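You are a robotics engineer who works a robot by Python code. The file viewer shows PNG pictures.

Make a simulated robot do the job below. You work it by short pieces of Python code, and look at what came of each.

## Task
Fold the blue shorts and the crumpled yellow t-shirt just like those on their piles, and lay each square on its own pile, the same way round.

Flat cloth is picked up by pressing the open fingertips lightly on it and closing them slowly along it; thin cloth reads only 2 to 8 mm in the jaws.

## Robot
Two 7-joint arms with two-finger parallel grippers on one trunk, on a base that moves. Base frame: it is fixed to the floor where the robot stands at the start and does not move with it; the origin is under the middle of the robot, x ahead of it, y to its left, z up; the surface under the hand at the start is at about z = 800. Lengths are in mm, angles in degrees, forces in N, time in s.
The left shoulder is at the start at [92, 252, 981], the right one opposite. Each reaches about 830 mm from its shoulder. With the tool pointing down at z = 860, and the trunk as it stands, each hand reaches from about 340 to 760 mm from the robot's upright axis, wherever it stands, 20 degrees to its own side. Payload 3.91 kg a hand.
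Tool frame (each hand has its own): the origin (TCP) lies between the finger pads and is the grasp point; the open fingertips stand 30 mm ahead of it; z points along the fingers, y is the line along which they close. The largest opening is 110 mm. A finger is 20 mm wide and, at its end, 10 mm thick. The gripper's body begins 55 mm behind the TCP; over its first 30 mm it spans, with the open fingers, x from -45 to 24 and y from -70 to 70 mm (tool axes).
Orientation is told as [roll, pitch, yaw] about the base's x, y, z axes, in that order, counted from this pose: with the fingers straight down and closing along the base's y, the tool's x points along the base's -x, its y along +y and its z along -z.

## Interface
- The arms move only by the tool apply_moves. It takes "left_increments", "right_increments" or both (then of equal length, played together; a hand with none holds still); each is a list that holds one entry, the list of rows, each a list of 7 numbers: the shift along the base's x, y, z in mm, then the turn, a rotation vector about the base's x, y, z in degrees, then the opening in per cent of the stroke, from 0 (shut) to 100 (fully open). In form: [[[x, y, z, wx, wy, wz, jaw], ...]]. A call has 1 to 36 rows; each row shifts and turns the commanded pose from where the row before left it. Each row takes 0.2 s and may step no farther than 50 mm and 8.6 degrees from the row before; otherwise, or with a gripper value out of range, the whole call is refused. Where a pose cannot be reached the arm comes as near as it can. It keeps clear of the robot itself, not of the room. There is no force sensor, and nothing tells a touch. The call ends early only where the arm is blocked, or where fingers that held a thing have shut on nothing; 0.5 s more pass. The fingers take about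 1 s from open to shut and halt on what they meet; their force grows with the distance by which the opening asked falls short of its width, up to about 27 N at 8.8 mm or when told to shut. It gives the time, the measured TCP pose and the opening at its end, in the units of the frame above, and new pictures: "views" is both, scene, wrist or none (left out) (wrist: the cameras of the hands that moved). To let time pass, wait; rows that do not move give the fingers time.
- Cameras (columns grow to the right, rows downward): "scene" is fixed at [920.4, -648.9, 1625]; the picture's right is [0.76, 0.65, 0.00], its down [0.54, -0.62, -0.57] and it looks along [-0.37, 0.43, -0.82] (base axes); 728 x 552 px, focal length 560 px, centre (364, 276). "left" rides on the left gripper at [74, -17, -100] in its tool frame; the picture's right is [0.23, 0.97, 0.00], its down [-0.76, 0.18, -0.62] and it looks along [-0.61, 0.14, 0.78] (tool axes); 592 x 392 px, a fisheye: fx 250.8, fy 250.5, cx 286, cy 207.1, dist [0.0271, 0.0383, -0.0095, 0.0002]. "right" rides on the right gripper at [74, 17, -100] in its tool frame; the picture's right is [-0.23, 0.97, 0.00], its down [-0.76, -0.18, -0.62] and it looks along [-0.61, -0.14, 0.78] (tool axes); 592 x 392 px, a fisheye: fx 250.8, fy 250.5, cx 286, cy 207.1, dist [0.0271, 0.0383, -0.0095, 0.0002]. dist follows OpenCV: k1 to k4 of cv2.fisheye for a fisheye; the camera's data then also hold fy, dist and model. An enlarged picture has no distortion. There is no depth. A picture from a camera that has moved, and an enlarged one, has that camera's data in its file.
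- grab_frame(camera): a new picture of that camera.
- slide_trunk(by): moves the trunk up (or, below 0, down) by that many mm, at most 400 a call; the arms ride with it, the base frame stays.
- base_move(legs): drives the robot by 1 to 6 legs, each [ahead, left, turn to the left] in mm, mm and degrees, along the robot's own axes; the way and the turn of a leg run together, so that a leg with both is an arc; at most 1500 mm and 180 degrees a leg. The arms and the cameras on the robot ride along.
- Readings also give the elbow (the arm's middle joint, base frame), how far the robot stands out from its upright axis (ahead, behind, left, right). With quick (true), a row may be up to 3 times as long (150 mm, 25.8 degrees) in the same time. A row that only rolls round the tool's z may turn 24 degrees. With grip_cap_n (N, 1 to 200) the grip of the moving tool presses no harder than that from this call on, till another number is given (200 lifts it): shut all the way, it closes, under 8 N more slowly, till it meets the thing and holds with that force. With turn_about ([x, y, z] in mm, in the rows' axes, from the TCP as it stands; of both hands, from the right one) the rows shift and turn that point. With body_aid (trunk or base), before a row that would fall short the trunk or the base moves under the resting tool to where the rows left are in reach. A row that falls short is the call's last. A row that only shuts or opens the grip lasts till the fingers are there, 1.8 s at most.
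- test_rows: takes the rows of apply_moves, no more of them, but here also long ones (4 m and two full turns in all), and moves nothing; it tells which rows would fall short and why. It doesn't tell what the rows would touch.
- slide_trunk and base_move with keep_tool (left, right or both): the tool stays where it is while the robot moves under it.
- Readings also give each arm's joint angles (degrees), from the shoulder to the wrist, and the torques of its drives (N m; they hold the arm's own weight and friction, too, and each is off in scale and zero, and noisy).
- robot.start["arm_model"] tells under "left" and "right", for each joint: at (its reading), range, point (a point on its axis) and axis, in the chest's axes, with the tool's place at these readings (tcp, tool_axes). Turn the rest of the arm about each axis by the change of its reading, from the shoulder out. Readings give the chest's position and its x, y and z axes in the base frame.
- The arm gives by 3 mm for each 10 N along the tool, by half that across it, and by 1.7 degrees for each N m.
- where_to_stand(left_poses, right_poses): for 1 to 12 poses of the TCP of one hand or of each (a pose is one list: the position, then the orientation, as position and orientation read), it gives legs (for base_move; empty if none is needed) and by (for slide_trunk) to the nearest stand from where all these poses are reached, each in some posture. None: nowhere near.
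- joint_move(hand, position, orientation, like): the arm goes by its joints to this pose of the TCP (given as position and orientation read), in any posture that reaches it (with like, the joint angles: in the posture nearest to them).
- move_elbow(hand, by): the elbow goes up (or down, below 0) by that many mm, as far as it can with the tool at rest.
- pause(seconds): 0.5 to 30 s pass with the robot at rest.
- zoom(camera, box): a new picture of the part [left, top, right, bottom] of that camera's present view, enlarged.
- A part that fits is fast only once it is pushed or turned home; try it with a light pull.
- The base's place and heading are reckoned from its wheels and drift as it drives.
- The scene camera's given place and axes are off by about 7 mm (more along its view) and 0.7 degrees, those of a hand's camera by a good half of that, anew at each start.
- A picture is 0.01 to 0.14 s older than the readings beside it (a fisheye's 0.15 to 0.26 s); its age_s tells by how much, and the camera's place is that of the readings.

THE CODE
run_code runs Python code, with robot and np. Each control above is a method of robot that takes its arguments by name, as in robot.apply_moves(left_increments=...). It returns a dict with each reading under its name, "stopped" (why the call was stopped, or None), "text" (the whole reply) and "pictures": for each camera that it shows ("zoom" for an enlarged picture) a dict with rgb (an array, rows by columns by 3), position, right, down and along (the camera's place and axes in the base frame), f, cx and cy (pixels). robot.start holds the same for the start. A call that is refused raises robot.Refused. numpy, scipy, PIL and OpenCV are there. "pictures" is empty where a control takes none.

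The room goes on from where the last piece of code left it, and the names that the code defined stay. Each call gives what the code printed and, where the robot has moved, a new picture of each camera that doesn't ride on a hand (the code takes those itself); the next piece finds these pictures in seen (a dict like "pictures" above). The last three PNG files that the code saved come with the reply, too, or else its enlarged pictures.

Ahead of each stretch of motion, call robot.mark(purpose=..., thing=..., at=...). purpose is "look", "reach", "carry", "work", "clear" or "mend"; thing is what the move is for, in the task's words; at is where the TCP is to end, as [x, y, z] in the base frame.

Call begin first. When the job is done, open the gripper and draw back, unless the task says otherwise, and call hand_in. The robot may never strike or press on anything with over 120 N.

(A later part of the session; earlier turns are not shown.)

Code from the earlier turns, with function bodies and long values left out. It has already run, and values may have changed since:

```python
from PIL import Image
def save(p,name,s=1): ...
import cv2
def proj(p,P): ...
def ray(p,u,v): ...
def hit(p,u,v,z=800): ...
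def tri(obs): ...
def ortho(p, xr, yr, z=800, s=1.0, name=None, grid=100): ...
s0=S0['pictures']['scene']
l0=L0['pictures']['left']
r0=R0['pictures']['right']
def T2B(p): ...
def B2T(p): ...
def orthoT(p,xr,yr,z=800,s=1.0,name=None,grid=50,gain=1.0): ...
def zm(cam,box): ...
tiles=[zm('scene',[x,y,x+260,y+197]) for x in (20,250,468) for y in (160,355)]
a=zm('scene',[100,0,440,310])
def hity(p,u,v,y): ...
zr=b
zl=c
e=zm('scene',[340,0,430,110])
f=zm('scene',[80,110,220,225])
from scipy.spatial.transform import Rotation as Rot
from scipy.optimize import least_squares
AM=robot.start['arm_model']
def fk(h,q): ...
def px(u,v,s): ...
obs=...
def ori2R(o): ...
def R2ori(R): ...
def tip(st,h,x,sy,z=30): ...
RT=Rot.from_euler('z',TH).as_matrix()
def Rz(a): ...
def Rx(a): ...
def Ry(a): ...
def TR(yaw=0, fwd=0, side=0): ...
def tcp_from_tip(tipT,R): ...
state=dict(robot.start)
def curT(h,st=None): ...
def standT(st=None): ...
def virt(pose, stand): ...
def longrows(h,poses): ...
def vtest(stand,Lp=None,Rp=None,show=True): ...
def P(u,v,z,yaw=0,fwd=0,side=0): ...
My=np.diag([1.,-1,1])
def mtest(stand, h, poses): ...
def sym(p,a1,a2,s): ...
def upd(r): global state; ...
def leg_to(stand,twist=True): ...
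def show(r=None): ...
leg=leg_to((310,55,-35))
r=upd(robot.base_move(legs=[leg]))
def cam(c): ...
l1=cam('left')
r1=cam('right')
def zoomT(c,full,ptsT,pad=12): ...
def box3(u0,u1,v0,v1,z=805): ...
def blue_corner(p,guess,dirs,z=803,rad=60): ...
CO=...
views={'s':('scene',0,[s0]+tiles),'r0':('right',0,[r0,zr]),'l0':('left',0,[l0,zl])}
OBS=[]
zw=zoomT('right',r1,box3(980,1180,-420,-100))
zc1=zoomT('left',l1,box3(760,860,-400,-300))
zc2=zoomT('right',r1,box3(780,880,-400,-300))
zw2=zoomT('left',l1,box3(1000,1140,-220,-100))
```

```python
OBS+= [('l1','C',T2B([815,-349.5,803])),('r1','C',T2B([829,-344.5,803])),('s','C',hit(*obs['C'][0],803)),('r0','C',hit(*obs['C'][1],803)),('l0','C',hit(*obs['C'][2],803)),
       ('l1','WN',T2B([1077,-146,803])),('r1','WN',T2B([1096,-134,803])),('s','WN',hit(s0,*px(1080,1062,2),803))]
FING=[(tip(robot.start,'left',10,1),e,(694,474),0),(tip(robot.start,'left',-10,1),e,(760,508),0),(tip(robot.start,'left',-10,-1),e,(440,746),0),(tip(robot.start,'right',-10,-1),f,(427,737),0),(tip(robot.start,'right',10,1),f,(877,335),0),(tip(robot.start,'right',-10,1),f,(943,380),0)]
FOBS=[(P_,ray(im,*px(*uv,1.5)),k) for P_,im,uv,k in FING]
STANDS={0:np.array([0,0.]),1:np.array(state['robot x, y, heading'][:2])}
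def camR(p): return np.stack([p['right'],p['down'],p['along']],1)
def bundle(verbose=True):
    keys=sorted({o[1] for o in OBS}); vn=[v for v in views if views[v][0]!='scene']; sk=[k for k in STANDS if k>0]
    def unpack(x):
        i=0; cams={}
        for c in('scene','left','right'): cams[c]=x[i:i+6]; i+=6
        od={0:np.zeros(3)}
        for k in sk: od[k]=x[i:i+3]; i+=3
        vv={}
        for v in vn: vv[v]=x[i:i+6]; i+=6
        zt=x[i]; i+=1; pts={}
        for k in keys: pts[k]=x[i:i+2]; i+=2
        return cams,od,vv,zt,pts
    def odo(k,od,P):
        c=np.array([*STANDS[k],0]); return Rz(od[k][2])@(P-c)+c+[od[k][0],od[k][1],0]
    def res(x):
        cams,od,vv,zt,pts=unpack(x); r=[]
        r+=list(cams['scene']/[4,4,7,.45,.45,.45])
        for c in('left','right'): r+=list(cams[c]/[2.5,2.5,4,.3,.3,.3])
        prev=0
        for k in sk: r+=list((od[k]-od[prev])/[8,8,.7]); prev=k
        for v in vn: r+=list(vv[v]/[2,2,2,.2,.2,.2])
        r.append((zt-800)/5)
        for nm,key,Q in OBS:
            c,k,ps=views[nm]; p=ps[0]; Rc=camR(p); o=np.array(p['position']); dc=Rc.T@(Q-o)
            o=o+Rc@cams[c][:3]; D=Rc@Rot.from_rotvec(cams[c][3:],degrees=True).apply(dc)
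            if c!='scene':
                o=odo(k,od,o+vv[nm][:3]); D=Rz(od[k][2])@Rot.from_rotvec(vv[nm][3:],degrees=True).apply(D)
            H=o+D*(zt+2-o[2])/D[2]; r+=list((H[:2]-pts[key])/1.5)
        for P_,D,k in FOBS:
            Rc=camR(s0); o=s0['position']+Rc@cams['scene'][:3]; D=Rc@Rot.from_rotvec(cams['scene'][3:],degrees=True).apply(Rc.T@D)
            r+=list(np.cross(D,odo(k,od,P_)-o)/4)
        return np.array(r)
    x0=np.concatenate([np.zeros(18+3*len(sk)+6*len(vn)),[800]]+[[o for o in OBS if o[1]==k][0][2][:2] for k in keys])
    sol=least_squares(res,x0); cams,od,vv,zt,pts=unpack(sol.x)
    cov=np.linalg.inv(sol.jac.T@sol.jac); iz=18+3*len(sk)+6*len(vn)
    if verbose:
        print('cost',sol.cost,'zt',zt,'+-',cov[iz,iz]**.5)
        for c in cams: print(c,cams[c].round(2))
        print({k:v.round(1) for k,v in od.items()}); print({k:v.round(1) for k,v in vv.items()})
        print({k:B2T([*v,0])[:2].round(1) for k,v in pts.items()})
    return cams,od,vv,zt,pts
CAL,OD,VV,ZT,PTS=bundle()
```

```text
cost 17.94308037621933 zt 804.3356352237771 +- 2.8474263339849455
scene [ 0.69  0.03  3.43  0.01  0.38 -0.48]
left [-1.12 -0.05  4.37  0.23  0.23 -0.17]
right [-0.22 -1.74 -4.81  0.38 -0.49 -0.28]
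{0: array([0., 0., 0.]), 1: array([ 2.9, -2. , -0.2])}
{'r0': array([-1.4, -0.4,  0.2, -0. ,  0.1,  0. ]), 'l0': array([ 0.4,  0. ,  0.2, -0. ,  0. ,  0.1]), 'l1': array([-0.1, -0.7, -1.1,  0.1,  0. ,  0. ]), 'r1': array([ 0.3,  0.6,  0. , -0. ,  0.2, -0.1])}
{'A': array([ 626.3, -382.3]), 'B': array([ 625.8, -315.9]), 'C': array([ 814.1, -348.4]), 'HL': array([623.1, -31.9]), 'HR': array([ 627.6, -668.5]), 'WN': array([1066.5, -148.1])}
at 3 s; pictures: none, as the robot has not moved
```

```python
def fix(p,c):
    q=dict(p); Rc=camR(p); q['position']=np.array(p['position'])+Rc@CAL[c][:3]
    R2=Rc@Rot.from_rotvec(CAL[c][3:],degrees=True).as_matrix(); q['right'],q['down'],q['along']=R2[:,0],R2[:,1],R2[:,2]
    if c=='scene':   # express in the robot's present (drifted) reckoning
        k=max(STANDS); o=OD[k]; cc=np.array([*STANDS[k],0]); M=Rz(-o[2])
        q['position']=M@(q['position']-[o[0],o[1],0]-cc)+cc
        for n in('right','down','along'): q[n]=M@q[n]
    q['raw']=p; q['cam']=c
    return q
def cam(c): return fix(robot.grab_frame(camera=c)['pictures'][c],c)
def zm(c,box): return fix(robot.zoom(camera=c,box=[int(b) for b in box])['pictures']['zoom'],c)
def chestT(stand=None):
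    C=B2T(state['chest position']); A=RT.T@np.array(state['chest axes']).T
    if stand is not None:
        s=standT(); M=Rz(stand[2]-s[2]); C=M@(C-[s[0],s[1],0])+[stand[0],stand[1],0]; A=M@A
    return C,A
def ik(h,pose,q0,stand=None,wreg=0.02):
    C,A=chestT(stand); p=A.T@(pose[0]-C); R=A.T@pose[1]; lim=np.array(AM[h]['range']); q0=np.clip(q0,lim[:,0]+.5,lim[:,1]-.5)
    def res(q):
        a,b,_=fk(h,q); return np.concatenate([a-p,3*Rot.from_matrix(b@R.T).as_rotvec(degrees=True),wreg*(q-q0)])
    s=least_squares(res,q0,bounds=(lim[:,0],lim[:,1]),max_nfev=60); r=res(s.x)
    return s.x,np.linalg.norm(r[:6]),fk(h,s.x)[2]@A.T+C
def iks(h,pose,stand=None,n=25):
    lim=np.array(AM[h]['range']); out=[]; rs=np.random.RandomState(0)
    for i in range(n):
        q,e_,pts=ik(h,pose,rs.uniform(lim[:,0],lim[:,1]),stand)
        if e_<1.5: out.append((min((q-lim[:,0]).min(),(lim[:,1]-q).min()),q,pts[3]))
    out.sort(key=lambda x:-x[0])
    for m,q,el in out[:12]: print(round(m),q.round(),'elbow',el.round())
    return out
print('right start'); o1=iks('right',P(660,-45,880))
print('right end'); o2=iks('right',P(660,-667,815,0,0,30),(310,-465,-16))
print('left start'); o3=iks('left',P(1085,-160,810,0,35))
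```

```text
right start
12 [ 158.   -5.  -96.   99.  -59.   78. -115.] elbow [ 508. -309. 1151.]
0 [ 123.  -11.  -66.   99.   90. -115.   75.] elbow [ 558. -306.  970.]
0 [ 123.  -11.  -66.   99.  -90.  115. -105.] elbow [ 558. -306.  970.]
0 [ 170.   -8. -106.   99.  -47.   67. -123.] elbow [ 483. -278. 1199.]
0 [ 123.  -11.  -66.   99.   90. -115.   75.] elbow [ 558. -306.  970.]
0 [ 123.  -11.  -66.   99.   90. -115.   75.] elbow [ 558. -306.  970.]
0 [ 123.  -11.  -66.   99.   90. -115.   75.] elbow [ 558. -306.  970.]
0 [ 123.  -11.  -66.   99.   90. -115.   75.] elbow [ 558. -306.  970.]
right end
17 [ 139.   51.  -99.  127.  -67.   61. -126.] elbow [  477. -1025.  1024.]
17 [ 118.   51.  -75.  127.  -74.   74. -121.] elbow [  483. -1024.   954.]
17 [  93.   41.  -46.  127.  -84.   94. -117.] elbow [ 495. -988.  852.]
14 [-23. 133.  60. 127. 123. -49.  46.] elbow [  475. -1008.  1092.]
14 [-22. 133.  59. 127. 124. -48.  46.] elbow [  475. -1007.  1095.]
6 [ -9. 141.  42. 127. 139. -38.  33.] elbow [ 475. -974. 1155.]
1 [  81.   26.  -28.  127.  -91.  114. -116.] elbow [ 509. -924.  780.]
0 [  80.   25.  -27.  127.  -92.  115. -116.] elbow [ 510. -918.  775.]
0 [  80.   25.  -27.  127.   88. -115.   64.] elbow [ 510. -918.  775.]
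0 [-66. 130. 109. 127. 104. -76.  60.] elbow [  484. -1022.   939.]
0 [  80.   25.  -27.  127.   88. -115.   64.] elbow [ 510. -918.  775.]
0 [  80.   25.  -27.  127.   88. -115.   64.] elbow [ 510. -918.  775.]
left start
32 [ 138.   23. -111.   64. -108.   72.  -98.] elbow [ 842.  122. 1034.]
30 [124.  24. -83.  64.  52. -85.  75.] elbow [847. 127. 970.]
17 [103.  13. -37.  64.  13. -98.  54.] elbow [813.  86. 873.]
16 [ 99.   5. -23.  64.  -2. -99.  45.] elbow [791.  59. 852.]
16 [ 97.  -7.  -1.  64. -24. -96.  32.] elbow [751.  13. 841.]
14 [ 97.  -9.   2.  64. -28. -95.  30.] elbow [745.   5. 842.]
11 [  97.  -12.    8.   64.  147.   93. -153.] elbow [733.  -7. 845.]
5 [ 98. -18.  17.  64. -42. -89.  22.] elbow [717. -26. 853.]
2 [ 100.  -21.   25.   64.  131.   86. -161.] elbow [705. -40. 862.]
0 [ 104.   14.  -40.   64. -164.   97. -124.] elbow [818.  91. 878.]
0 [ 100.  -23.   28.   64.  128.   85. -162.] elbow [700. -45. 867.]
0 [ 104.   14.  -40.   64. -164.   97. -124.] elbow [818.  91. 878.]
at 3 s; pictures: none, as the robot has not moved
```

```python
from scipy.spatial.transform import Slerp
CMD={h:curT(h) for h in('left','right')}; JAW={'left':110.,'right':110.}
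def sync(hs=('left','right')):
    for h in hs: CMD[h]=curT(h)
def ang(Ra,Rb): return np.degrees(Rot.from_matrix(Rb@Ra.T).magnitude())
def plan(L=None,R=None,step=40,astep=7,jstep=25,nmin=1,smooth=True):
    # L,R: lists of (pose,jaw mm); same length if both. returns sampled poses
    ks={h:[(CMD[h],JAW[h])]+list(k) for h,k in(('left',L),('right',R)) if k}
    n=len(next(iter(ks.values())))-1; seg=[]
    for i in range(n):
        seg.append(max([1e-3]+[max(np.linalg.norm(k[i+1][0][0]-k[i][0][0])/step,ang(k[i][0][1],k[i+1][0][1])/astep,abs(k[i+1][1]-k[i][1])/jstep) for k in ks.values()]))
    tk=np.concatenate([[0],np.cumsum(seg)]); N=max(nmin,int(np.ceil(tk[-1]-1e-6)))
    if smooth and N>=4:
        wts=np.ones(N+1); wts[0]=wts[-1]=0.5; ts=np.cumsum(wts)/wts.sum()*tk[-1]
    else: ts=np.arange(1,N+1)/N*tk[-1]
    ts=np.minimum(ts,tk[-1]); out={}
    for h,k in ks.items():
        ps=np.array([x[0][0] for x in k]); sl=Slerp(tk,Rot.from_matrix([x[0][1] for x in k])); js=[x[1] for x in k]
        out[h]=[((np.array([np.interp(t,tk,ps[:,j]) for j in range(3)]),sl(t).as_matrix()),float(np.interp(t,tk,js))) for t in ts]
    return out
def torows(pl):
    rows={}
    for h,s in pl.items():
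        p0,Ra=CMD[h]; rr=[]
        for (p,Rb),j in s:
            rr.append([float(x) for x in(*(RT@(p-p0)),*(RT@Rot.from_matrix(Rb@Ra.T).as_rotvec(degrees=True)),min(100,max(0,j/1.1)))]); p0,Ra=p,Rb
        rows[h+'_increments']=[rr]
    return rows
def test(L=None,R=None,**kw):
    pl=plan(L,R,**kw); r=robot.test_rows(**torows(pl)); print(len(next(iter(pl.values()))),'rows:',r['text']); return 'every row is in reach' in r['text']
def run(pl,purpose=None,thing=None,check=True,quiet=False,**kw):
    if purpose:
        h=list(pl)[0]; robot.mark(purpose=purpose,thing=thing,at=[float(x) for x in T2B(pl[h][-1][0][0])])
    rows=torows(pl)
    if check:
        t=robot.test_rows(**rows)['text']
        if 'every row is in reach' not in t: raise RuntimeError('NOT MOVED: '+t)
    r=upd(robot.apply_moves(**rows,**kw))
    for h in pl: CMD[h]=pl[h][-1][0]; JAW[h]=pl[h][-1][1]
    if r.get('stopped'): print('STOPPED',r['stopped']); sync(list(pl))
    if not quiet:
        for h in pl:
            p,Rm=curT(h); print(state['time_s'],h,'tip',(p+Rm[:,2]*30).round(1),'err',(p-CMD[h][0]).round(1),round(ang(Rm,CMD[h][1]),1),'w',state[h+'_gripper_width'],'q',state[h+'_joint angles'],'tq',state[h+'_joint torques'][:4])
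    return r
def go(L=None,R=None,purpose=None,thing=None,check=True,quiet=False,opts={},**kw):
    return run(plan(L,R,**kw),purpose,thing,check,quiet,**opts)
def jm(h,pose,like,purpose,thing):
    pos=[float(x) for x in T2B(pose[0])]; o=[float(x) for x in R2ori(RT@pose[1])]
    robot.mark(purpose=purpose,thing=thing,at=pos)
    r=upd(robot.joint_move(hand=h,position=pos,orientation=o,like=[float(x) for x in like])); CMD[h]=pose; show(r); return r
go(L=[(P(1082,-160,860,0,35),48)],purpose='reach',thing='blue shorts',step=45)
try: jm('right',P(660,-48,880),[158,-5,-96,99,121,-78,65],'reach','blue shorts')
except robot.Refused as ex: print(ex)
l2=cam('left'); r2=cam('right'); save(l2,'a.png',2); save(r2,'b.png',2)
```

```text
6.1 left tip [1081.9 -161.3  860.3] err [ 0.1 -1.2  0.4] 0.4 w 47.9 q [140.4, 22.9, -105.1, 63.7, -108.1, 78.0, -102.4] tq [20.41, -0.45, 7.76, -2.35]
t 12.2 stopped None stand [311.3  56.1 -34.4] chest [365.3, -64.0, 993.7]
left tip [1081.9 -161.2  860.2] ori [ -0.  -34.6  -0. ] w 47.9 q [140.7, 22.8, -105.8, 63.7, -107.6, 77.7, -102.3]
right tip [660.5 -48.6 879.8] ori [ 0.2  0.  -0.2] w 110.2 q [155.3, -4.6, -93.5, 99.3, 117.5, -80.2, 66.5]
at 12 s; pictures: scene, a.png, b.png
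```

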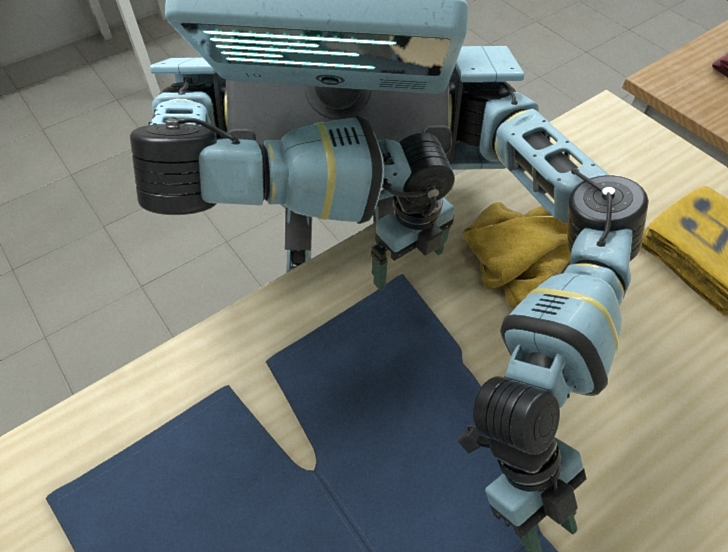

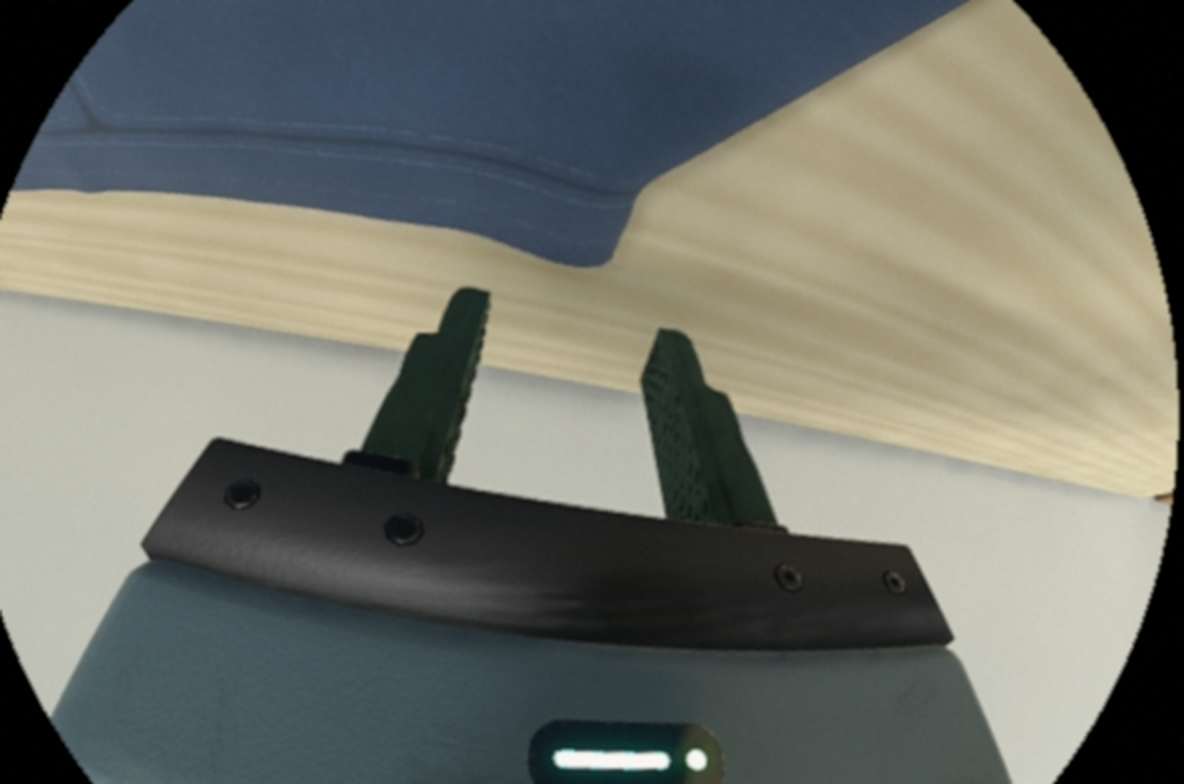

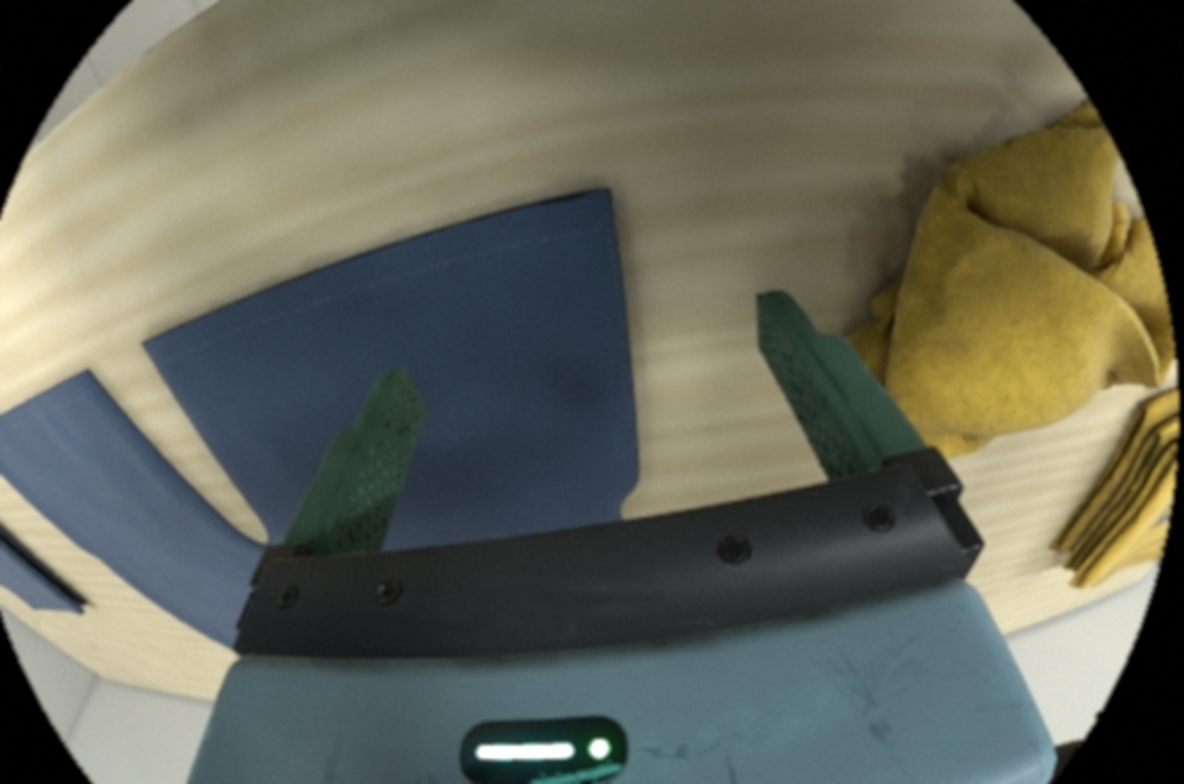

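```python
zl2=zoomT('left',l2,box3(1020,1130,-370,-110)); zr2=zoomT('right',r2,box3(600,720,-130,0))
orthoT([l2,zl2],(960,1160),(-400,-80),s=3,z=806,name='a.png',grid=20,gain=1.3)
orthoT([r2,zr2],(580,860),(-420,20),s=2.5,z=806,name='b.png',grid=20,gain=1.3)
for key in('HL','B'): print(key,blue_corner([r2,zr2],*CO[key],z=806))
# where the fingertips should appear in the hand cameras
for h,p in(('left',l2),('right',r2)):
    print(h,[(proj(p,tip(state,h,x,sy))*2).round().tolist() for sy in(-1,1) for x in(10,-10)])
zf=zm('right',[430,30,592,300]); save(zf,'c.png',1.7)
```

```text
HL [628.     -26.0525]
B [ 626.5  -305.85]
left [[497.0, 293.0], [486.0, 353.0], [662.0, 328.0], [641.0, 383.0]]
right [[405.0, 362.0], [429.0, 409.0], [753.0, 292.0], [755.0, 349.0]]
at 12 s; pictures: a.png, b.png, c.png
```

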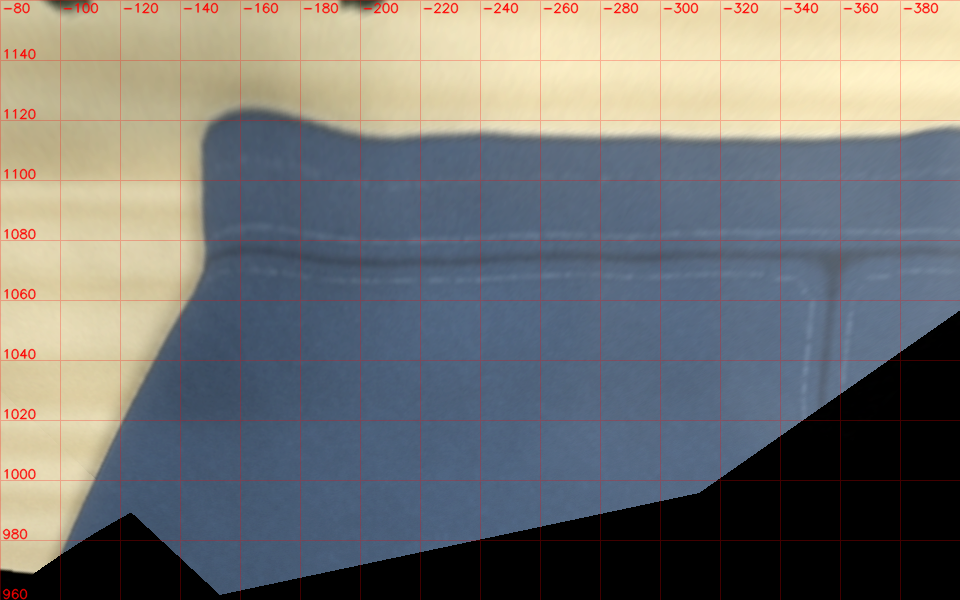

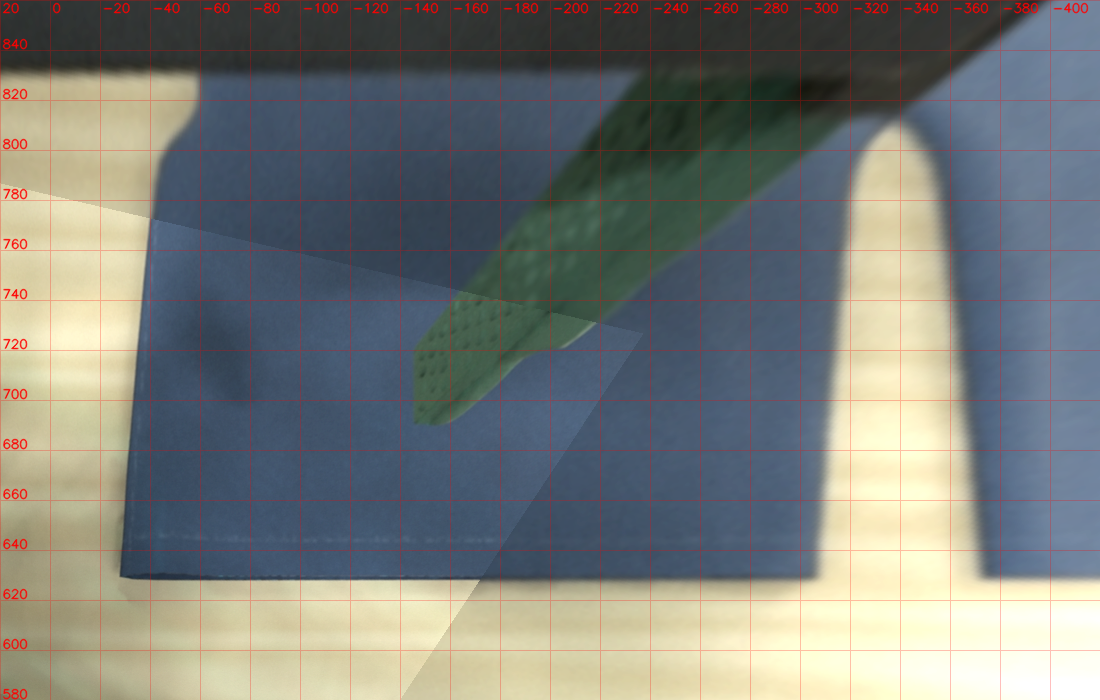

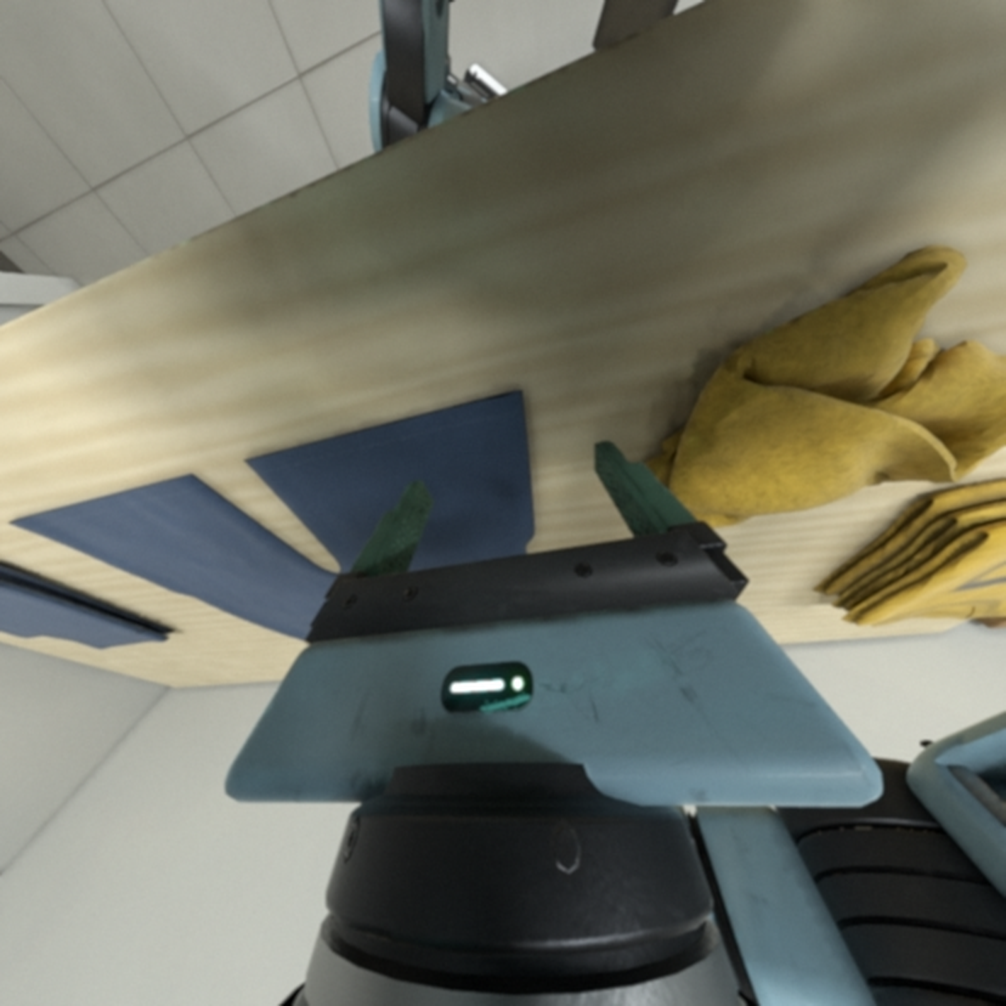

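```python
print(state['left_joint torques'],state['right_joint torques'])
go(L=[(P(1092,-162,825,0,35),48),(P(1092,-162,811,0,35),48)],R=[(P(655,-45,820),48),(P(655,-45,805),48)],purpose='reach',thing='blue shorts',step=15)
def wz(name,hs=('left','right'),box=(200,110,390,270),s=1.2):
    ims=[np.array(Image.fromarray(zm(h,box)['rgb']).resize((int(592*s),)*2,Image.LANCZOS)) for h in hs]
    im=np.hstack(ims).astype(float); im=255*(im/255)**0.75
    Image.fromarray(im.astype(np.uint8)).save(name)
wz('a.png')
```

```text
[21.32, 0.04, 7.78, -2.04, -0.43, -0.09, 0.02] [8.98, 7.06, 6.98, -3.95, -0.03, -0.09, -0.02]
13.9 left tip [1092.  -162.8  814.1] err [ 0.1 -0.7  3.1] 0.3 w 47.9 q [136.4, 22.0, -107.0, 61.5, -110.0, 73.4, -101.1] tq [17.68, -0.07, 6.36, -1.02]
13.9 right tip [655.  -44.8 805.4] err [0.  0.2 0.4] 0.0 w 47.9 q [145.1, -6.0, -96.6, 103.4, 106.2, -77.9, 72.3] tq [9.27, 4.05, 7.29, -2.17]
at 14 s; pictures: scene, a.png
```

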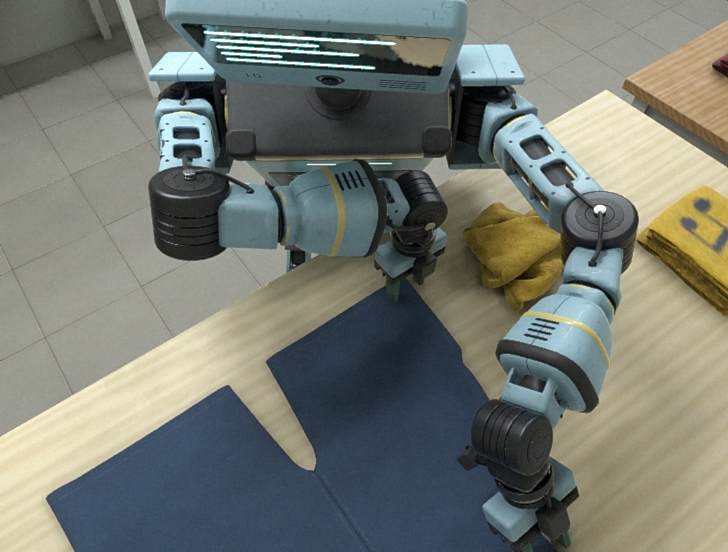

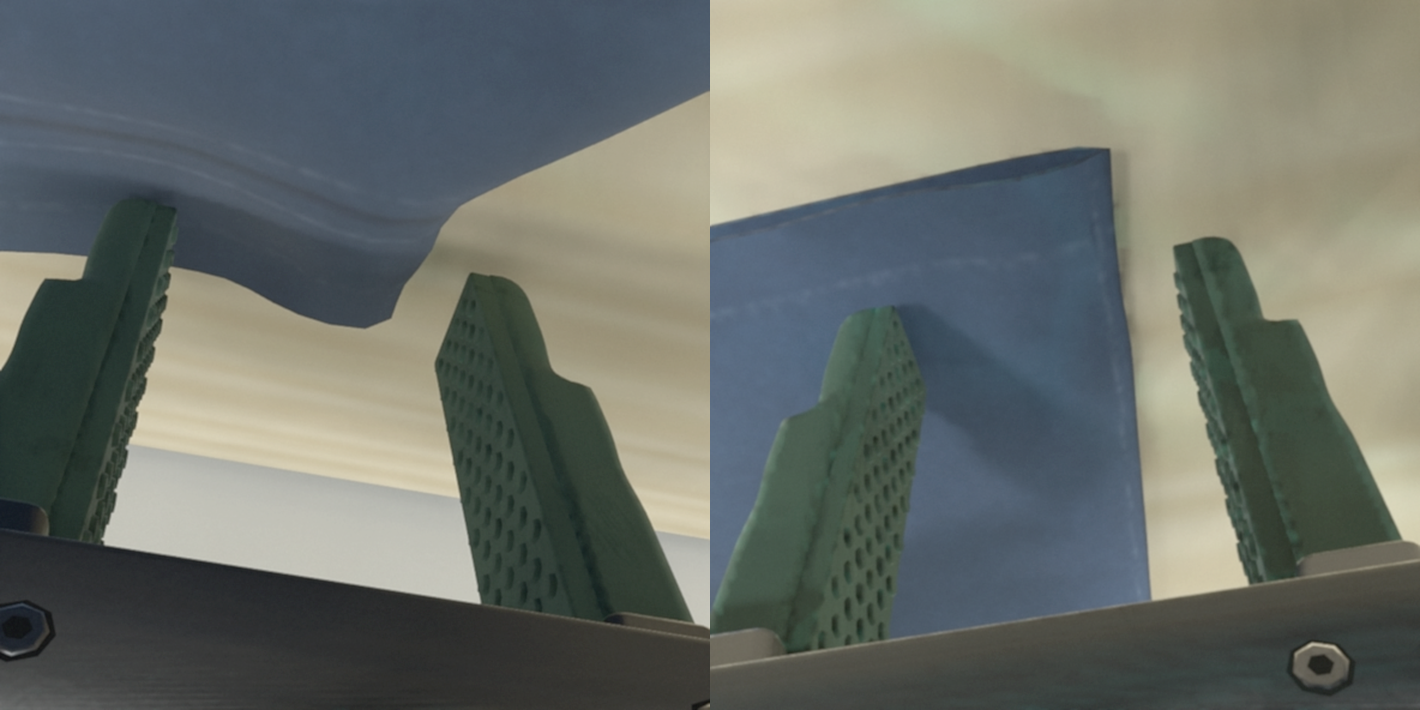

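```python
Lk=[(P(1092,-162,811,0,35),48),(P(1092,-178,811,0,35),16)]
Rk=[(P(655,-45,801.5,0,0,-4),48),(P(655,-61,802,0,0,-4),16)]
go(L=Lk,R=Rk,purpose='work',thing='blue shorts',step=4,jstep=5,astep=4,smooth=False)
wz('a.png')
```

```text
15.8 left tip [1092.  -178.5  814.2] err [-0.2 -0.5  3.1] 0.3 w 15.6 q [135.5, 18.7, -106.9, 57.2, -110.0, 73.2, -101.9] tq [18.33, -0.78, 6.5, -1.68]
15.8 right tip [654.6 -60.7 803.1] err [-0.4  0.4  1.1] 0.1 w 16.3 q [146.8, -6.2, -98.5, 103.6, 106.1, -79.3, 72.1] tq [9.22, 5.09, 6.3, -1.86]
at 16 s; pictures: scene, a.png
```

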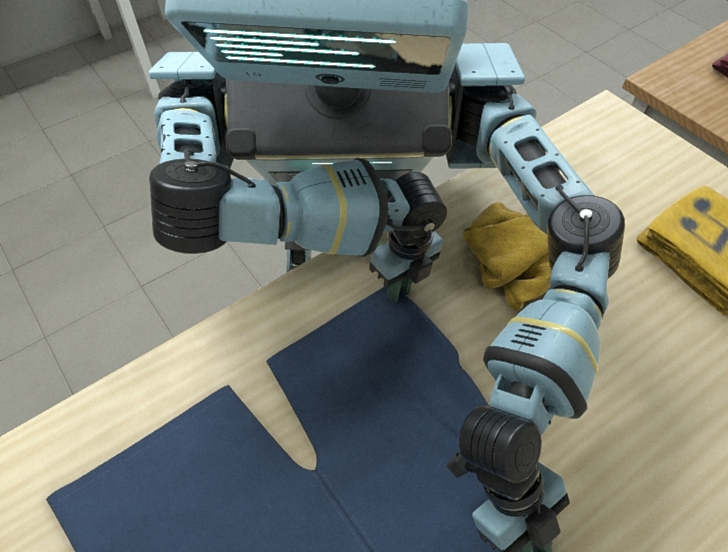

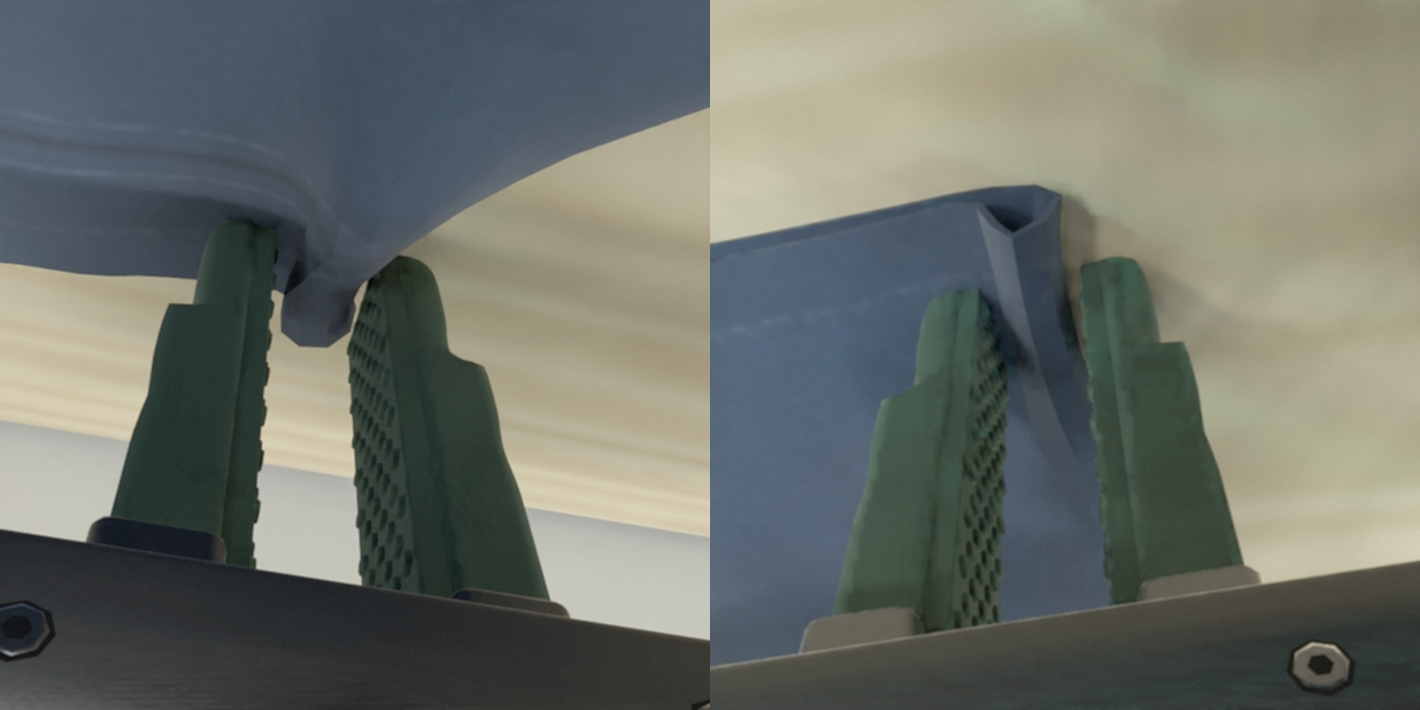

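```python
go(L=[(P(1092,-183,812,0,35),0)],R=[(P(655,-66,802.5,0,0,-2),0)],purpose='work',thing='blue shorts',jstep=8,nmin=2,smooth=False)
print(state['left_gripper_width'],state['right_gripper_width'])
wz('a.png')
Lk=[(P(1092,-190,845,0,35),0),(P(1092,-230,900,0,35),0)]
Rk=[(P(655,-78,865),0),(P(655,-150,985),0)]
test(Lk,Rk,step=30)
```

```text
16.6 left tip [1091.9 -183.3  814.7] err [-0.1 -0.3  2.7] 0.2 w 6.5 q [135.2, 17.6, -106.5, 55.2, -109.5, 73.2, -102.7] tq [18.59, -0.33, 6.3, -1.44]
16.6 right tip [654.7 -65.4 805.9] err [-0.4  0.6  3.4] 0.2 w 5.4 q [146.1, -4.0, -97.9, 104.6, 106.1, -78.3, 71.0] tq [8.04, 4.22, 4.99, -1.82]
6.5 5.4
8 rows: every row is in reach
at 17 s; pictures: scene, a.png
```

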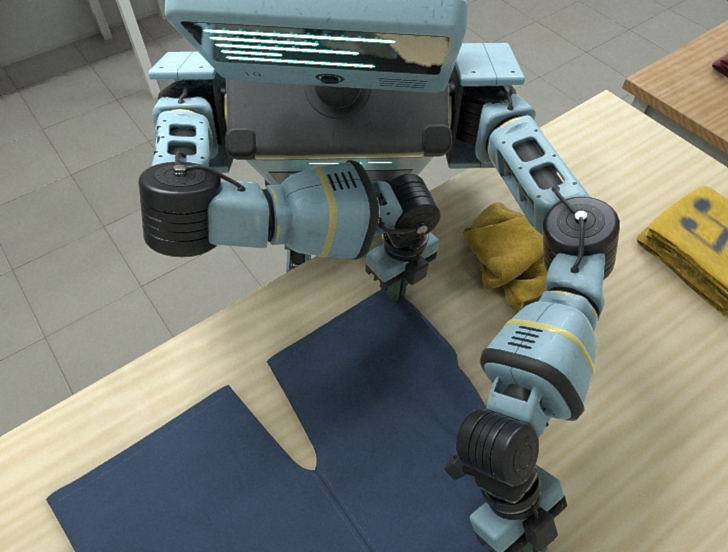

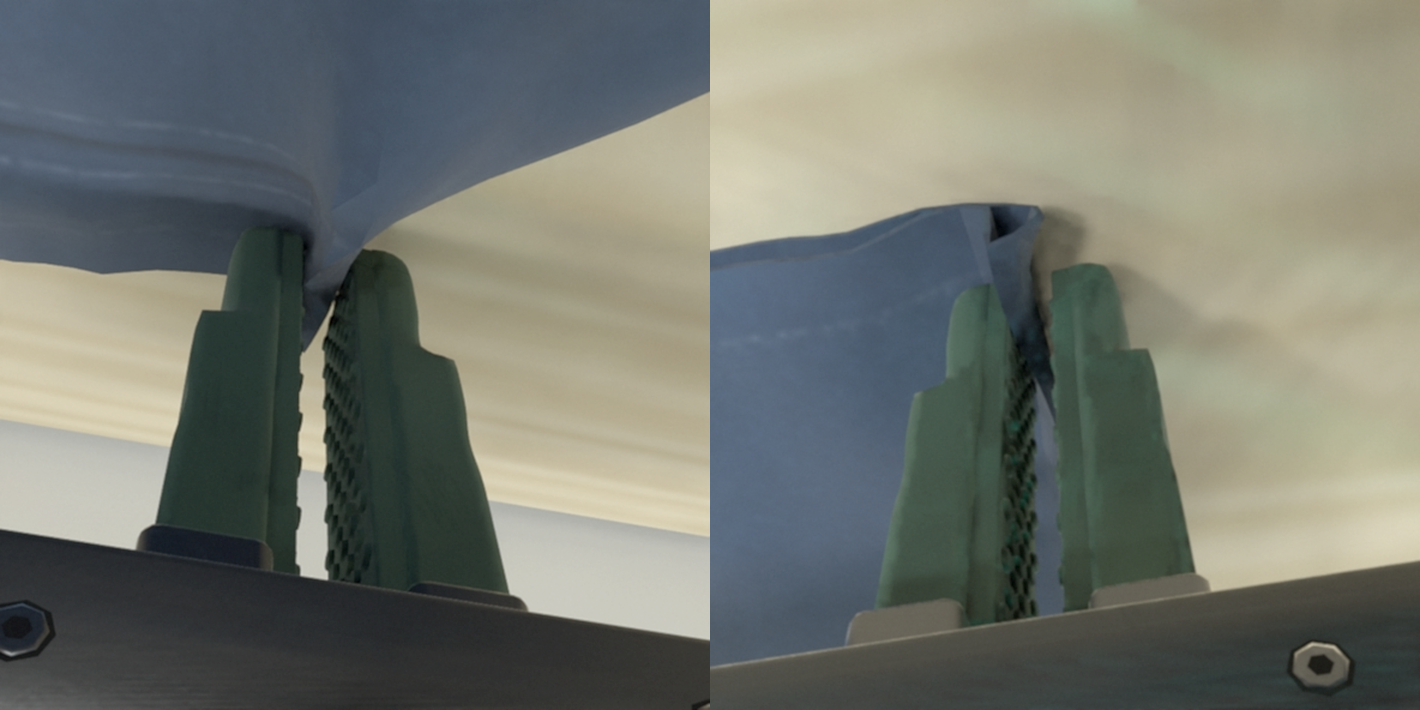

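```python
go(Lk,Rk,purpose='work',thing='blue shorts',step=30)
def wf(name,s=1.25):
    ims=[np.array(Image.fromarray(cam(h)['rgb']).resize((int(592*s),int(392*s)),Image.LANCZOS)) for h in('left','right')]
    im=np.hstack(ims).astype(float); im=255*(im/255)**0.8
    Image.fromarray(im.astype(np.uint8)).save(name)
wf('a.png'); wz('b.png',box=(130,30,450,300))
```

```text
19.2 left tip [1092.8 -230.9  899.9] err [ 1.  -0.9  0. ] 0.3 w 6.5 q [138.8, 2.4, -102.3, 28.0, -104.1, 77.6, -118.5] tq [22.2, 1.01, 4.44, -2.56]
19.2 right tip [ 656.  -150.2  985.4] err [ 0.9 -0.2  0.4] 0.3 w 2.4 q [157.2, 10.0, -84.2, 96.1, 121.2, -96.7, 55.0] tq [9.96, 3.41, 7.24, -3.7]
at 20 s; pictures: scene, a.png, b.png
```

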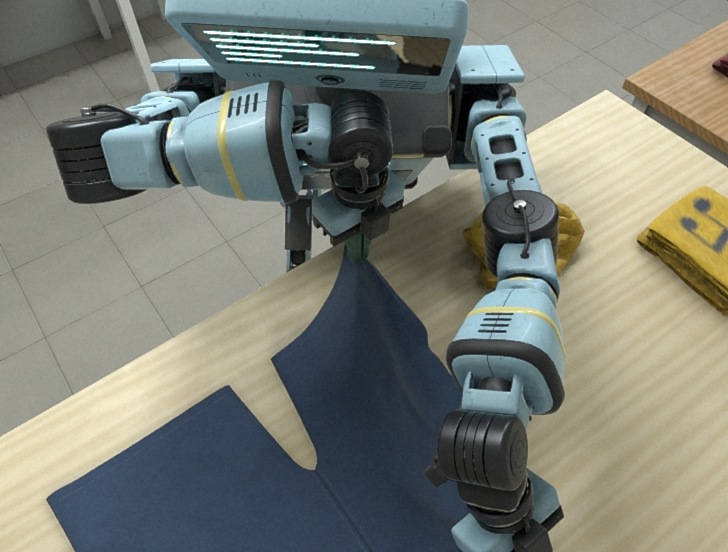

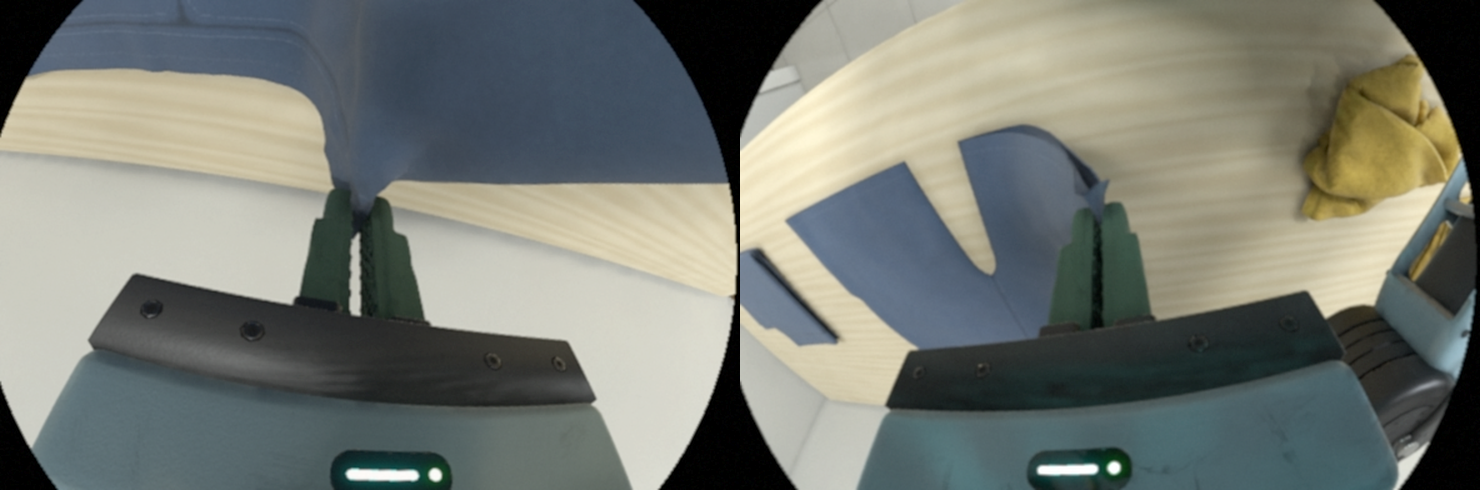

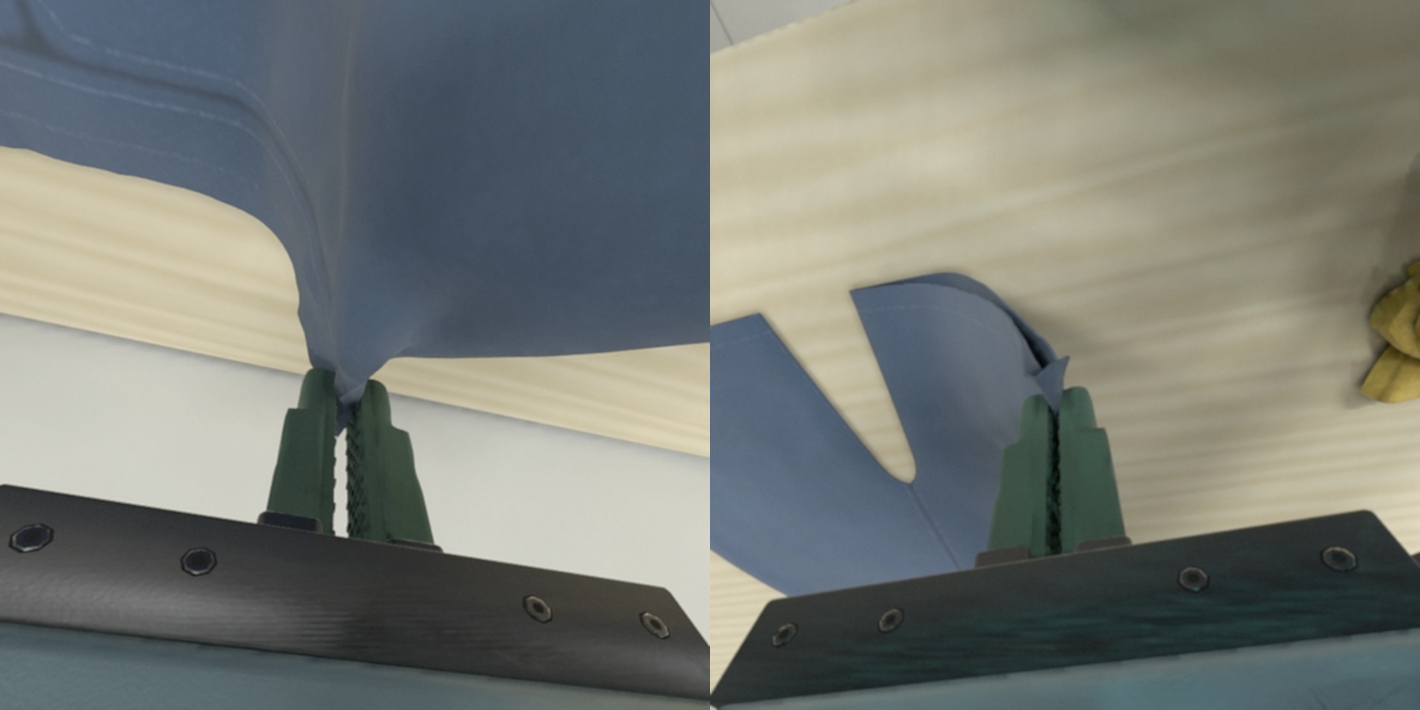

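```python
def tipT(h): p,R=curT(h); return p+R[:,2]*30
def base_to(stand,purpose,thing,hand='left',**kw):
    s=standT(); M=Rz(stand[2]-s[2]); p=M@(curT(hand)[0]-[s[0],s[1],0])+[stand[0],stand[1],0]
    if 'keep_tool' in kw: p=curT(hand)[0]
    robot.mark(purpose=purpose,thing=thing,at=[float(x) for x in T2B(p)])
    r=upd(robot.base_move(legs=[leg_to(stand)],**kw)); sync(); show(r); return r
s=standT(); a_=tipT('left'); b_=tipT('right'); dpsi=19.2; M=Rz(dpsi)
mid=(a_+b_)/2; tgt=np.array([874.5,-506,mid[2]])
E=M@(np.array([s[0],s[1],mid[2]])-mid)+tgt; print(E,s[2]+dpsi,M@(a_-mid)+tgt,M@(b_-mid)+tgt)
base_to((E[0],E[1],s[2]+dpsi),'work','blue shorts')
wf('a.png')
```

```text
[ 261.63101567 -458.24382669  942.6679724 ] -15.239999999999998 [1094.0676785  -472.29736096  899.93571633] [ 654.9323215  -539.70263904  985.40022846]
t 24.1 stopped None stand [ 259.9 -449.9  -15.5] chest [221.9, -530.6, 993.5]
left tip [1094.9 -469.   899.6] ori [ -0.1 -34.7  19.1] w 6.1 q [138.7, 2.3, -102.3, 28.0, -104.1, 77.5, -118.5]
right tip [ 654.9 -535.8  985. ] ori [ 0.1 -0.2 19.3] w 2.4 q [157.2, 10.1, -84.2, 96.2, 121.1, -96.7, 55.0]
at 25 s; pictures: scene, a.png
```

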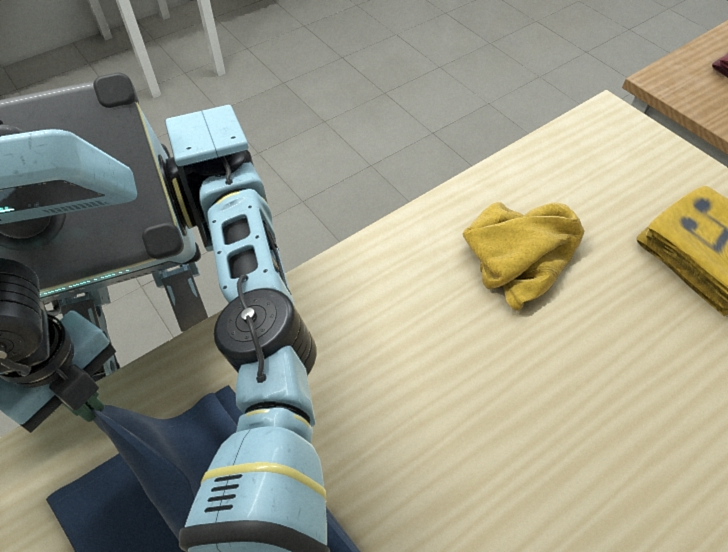

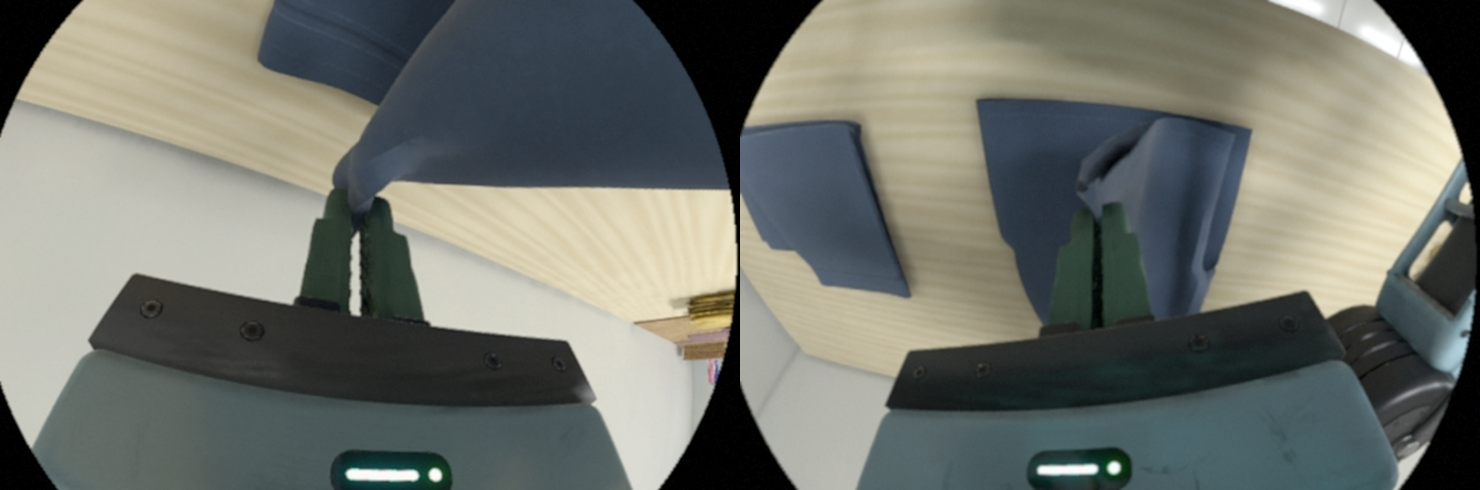

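```python
r3=cam('right'); l3=cam('left')
za=zm('right',[170,50,430,270]); 
def sv(p,name,s=1.6,g=0.7):
    im=Image.fromarray((255*(p['rgb']/255.)**g).astype(np.uint8)); im.resize((int(im.width*s),int(im.height*s)),Image.LANCZOS).save(name)
sv(za,'a.png',2); zb=zm('scene',[20,360,380,552]); sv(zb,'b.png',1.8)
zp=zm('right',[0,80,160,250])
Image.fromarray(np.hstack([orthoT([r3,zp,za],(560,1160),(-1150,-250),z=805,s=1.3,gain=1.3),orthoT(l3,(560,1160),(-620,-400),z=806,s=1.3,gain=1.3)])).save('c.png')
```

```text
at 25 s; pictures: a.png, b.png, c.png
```

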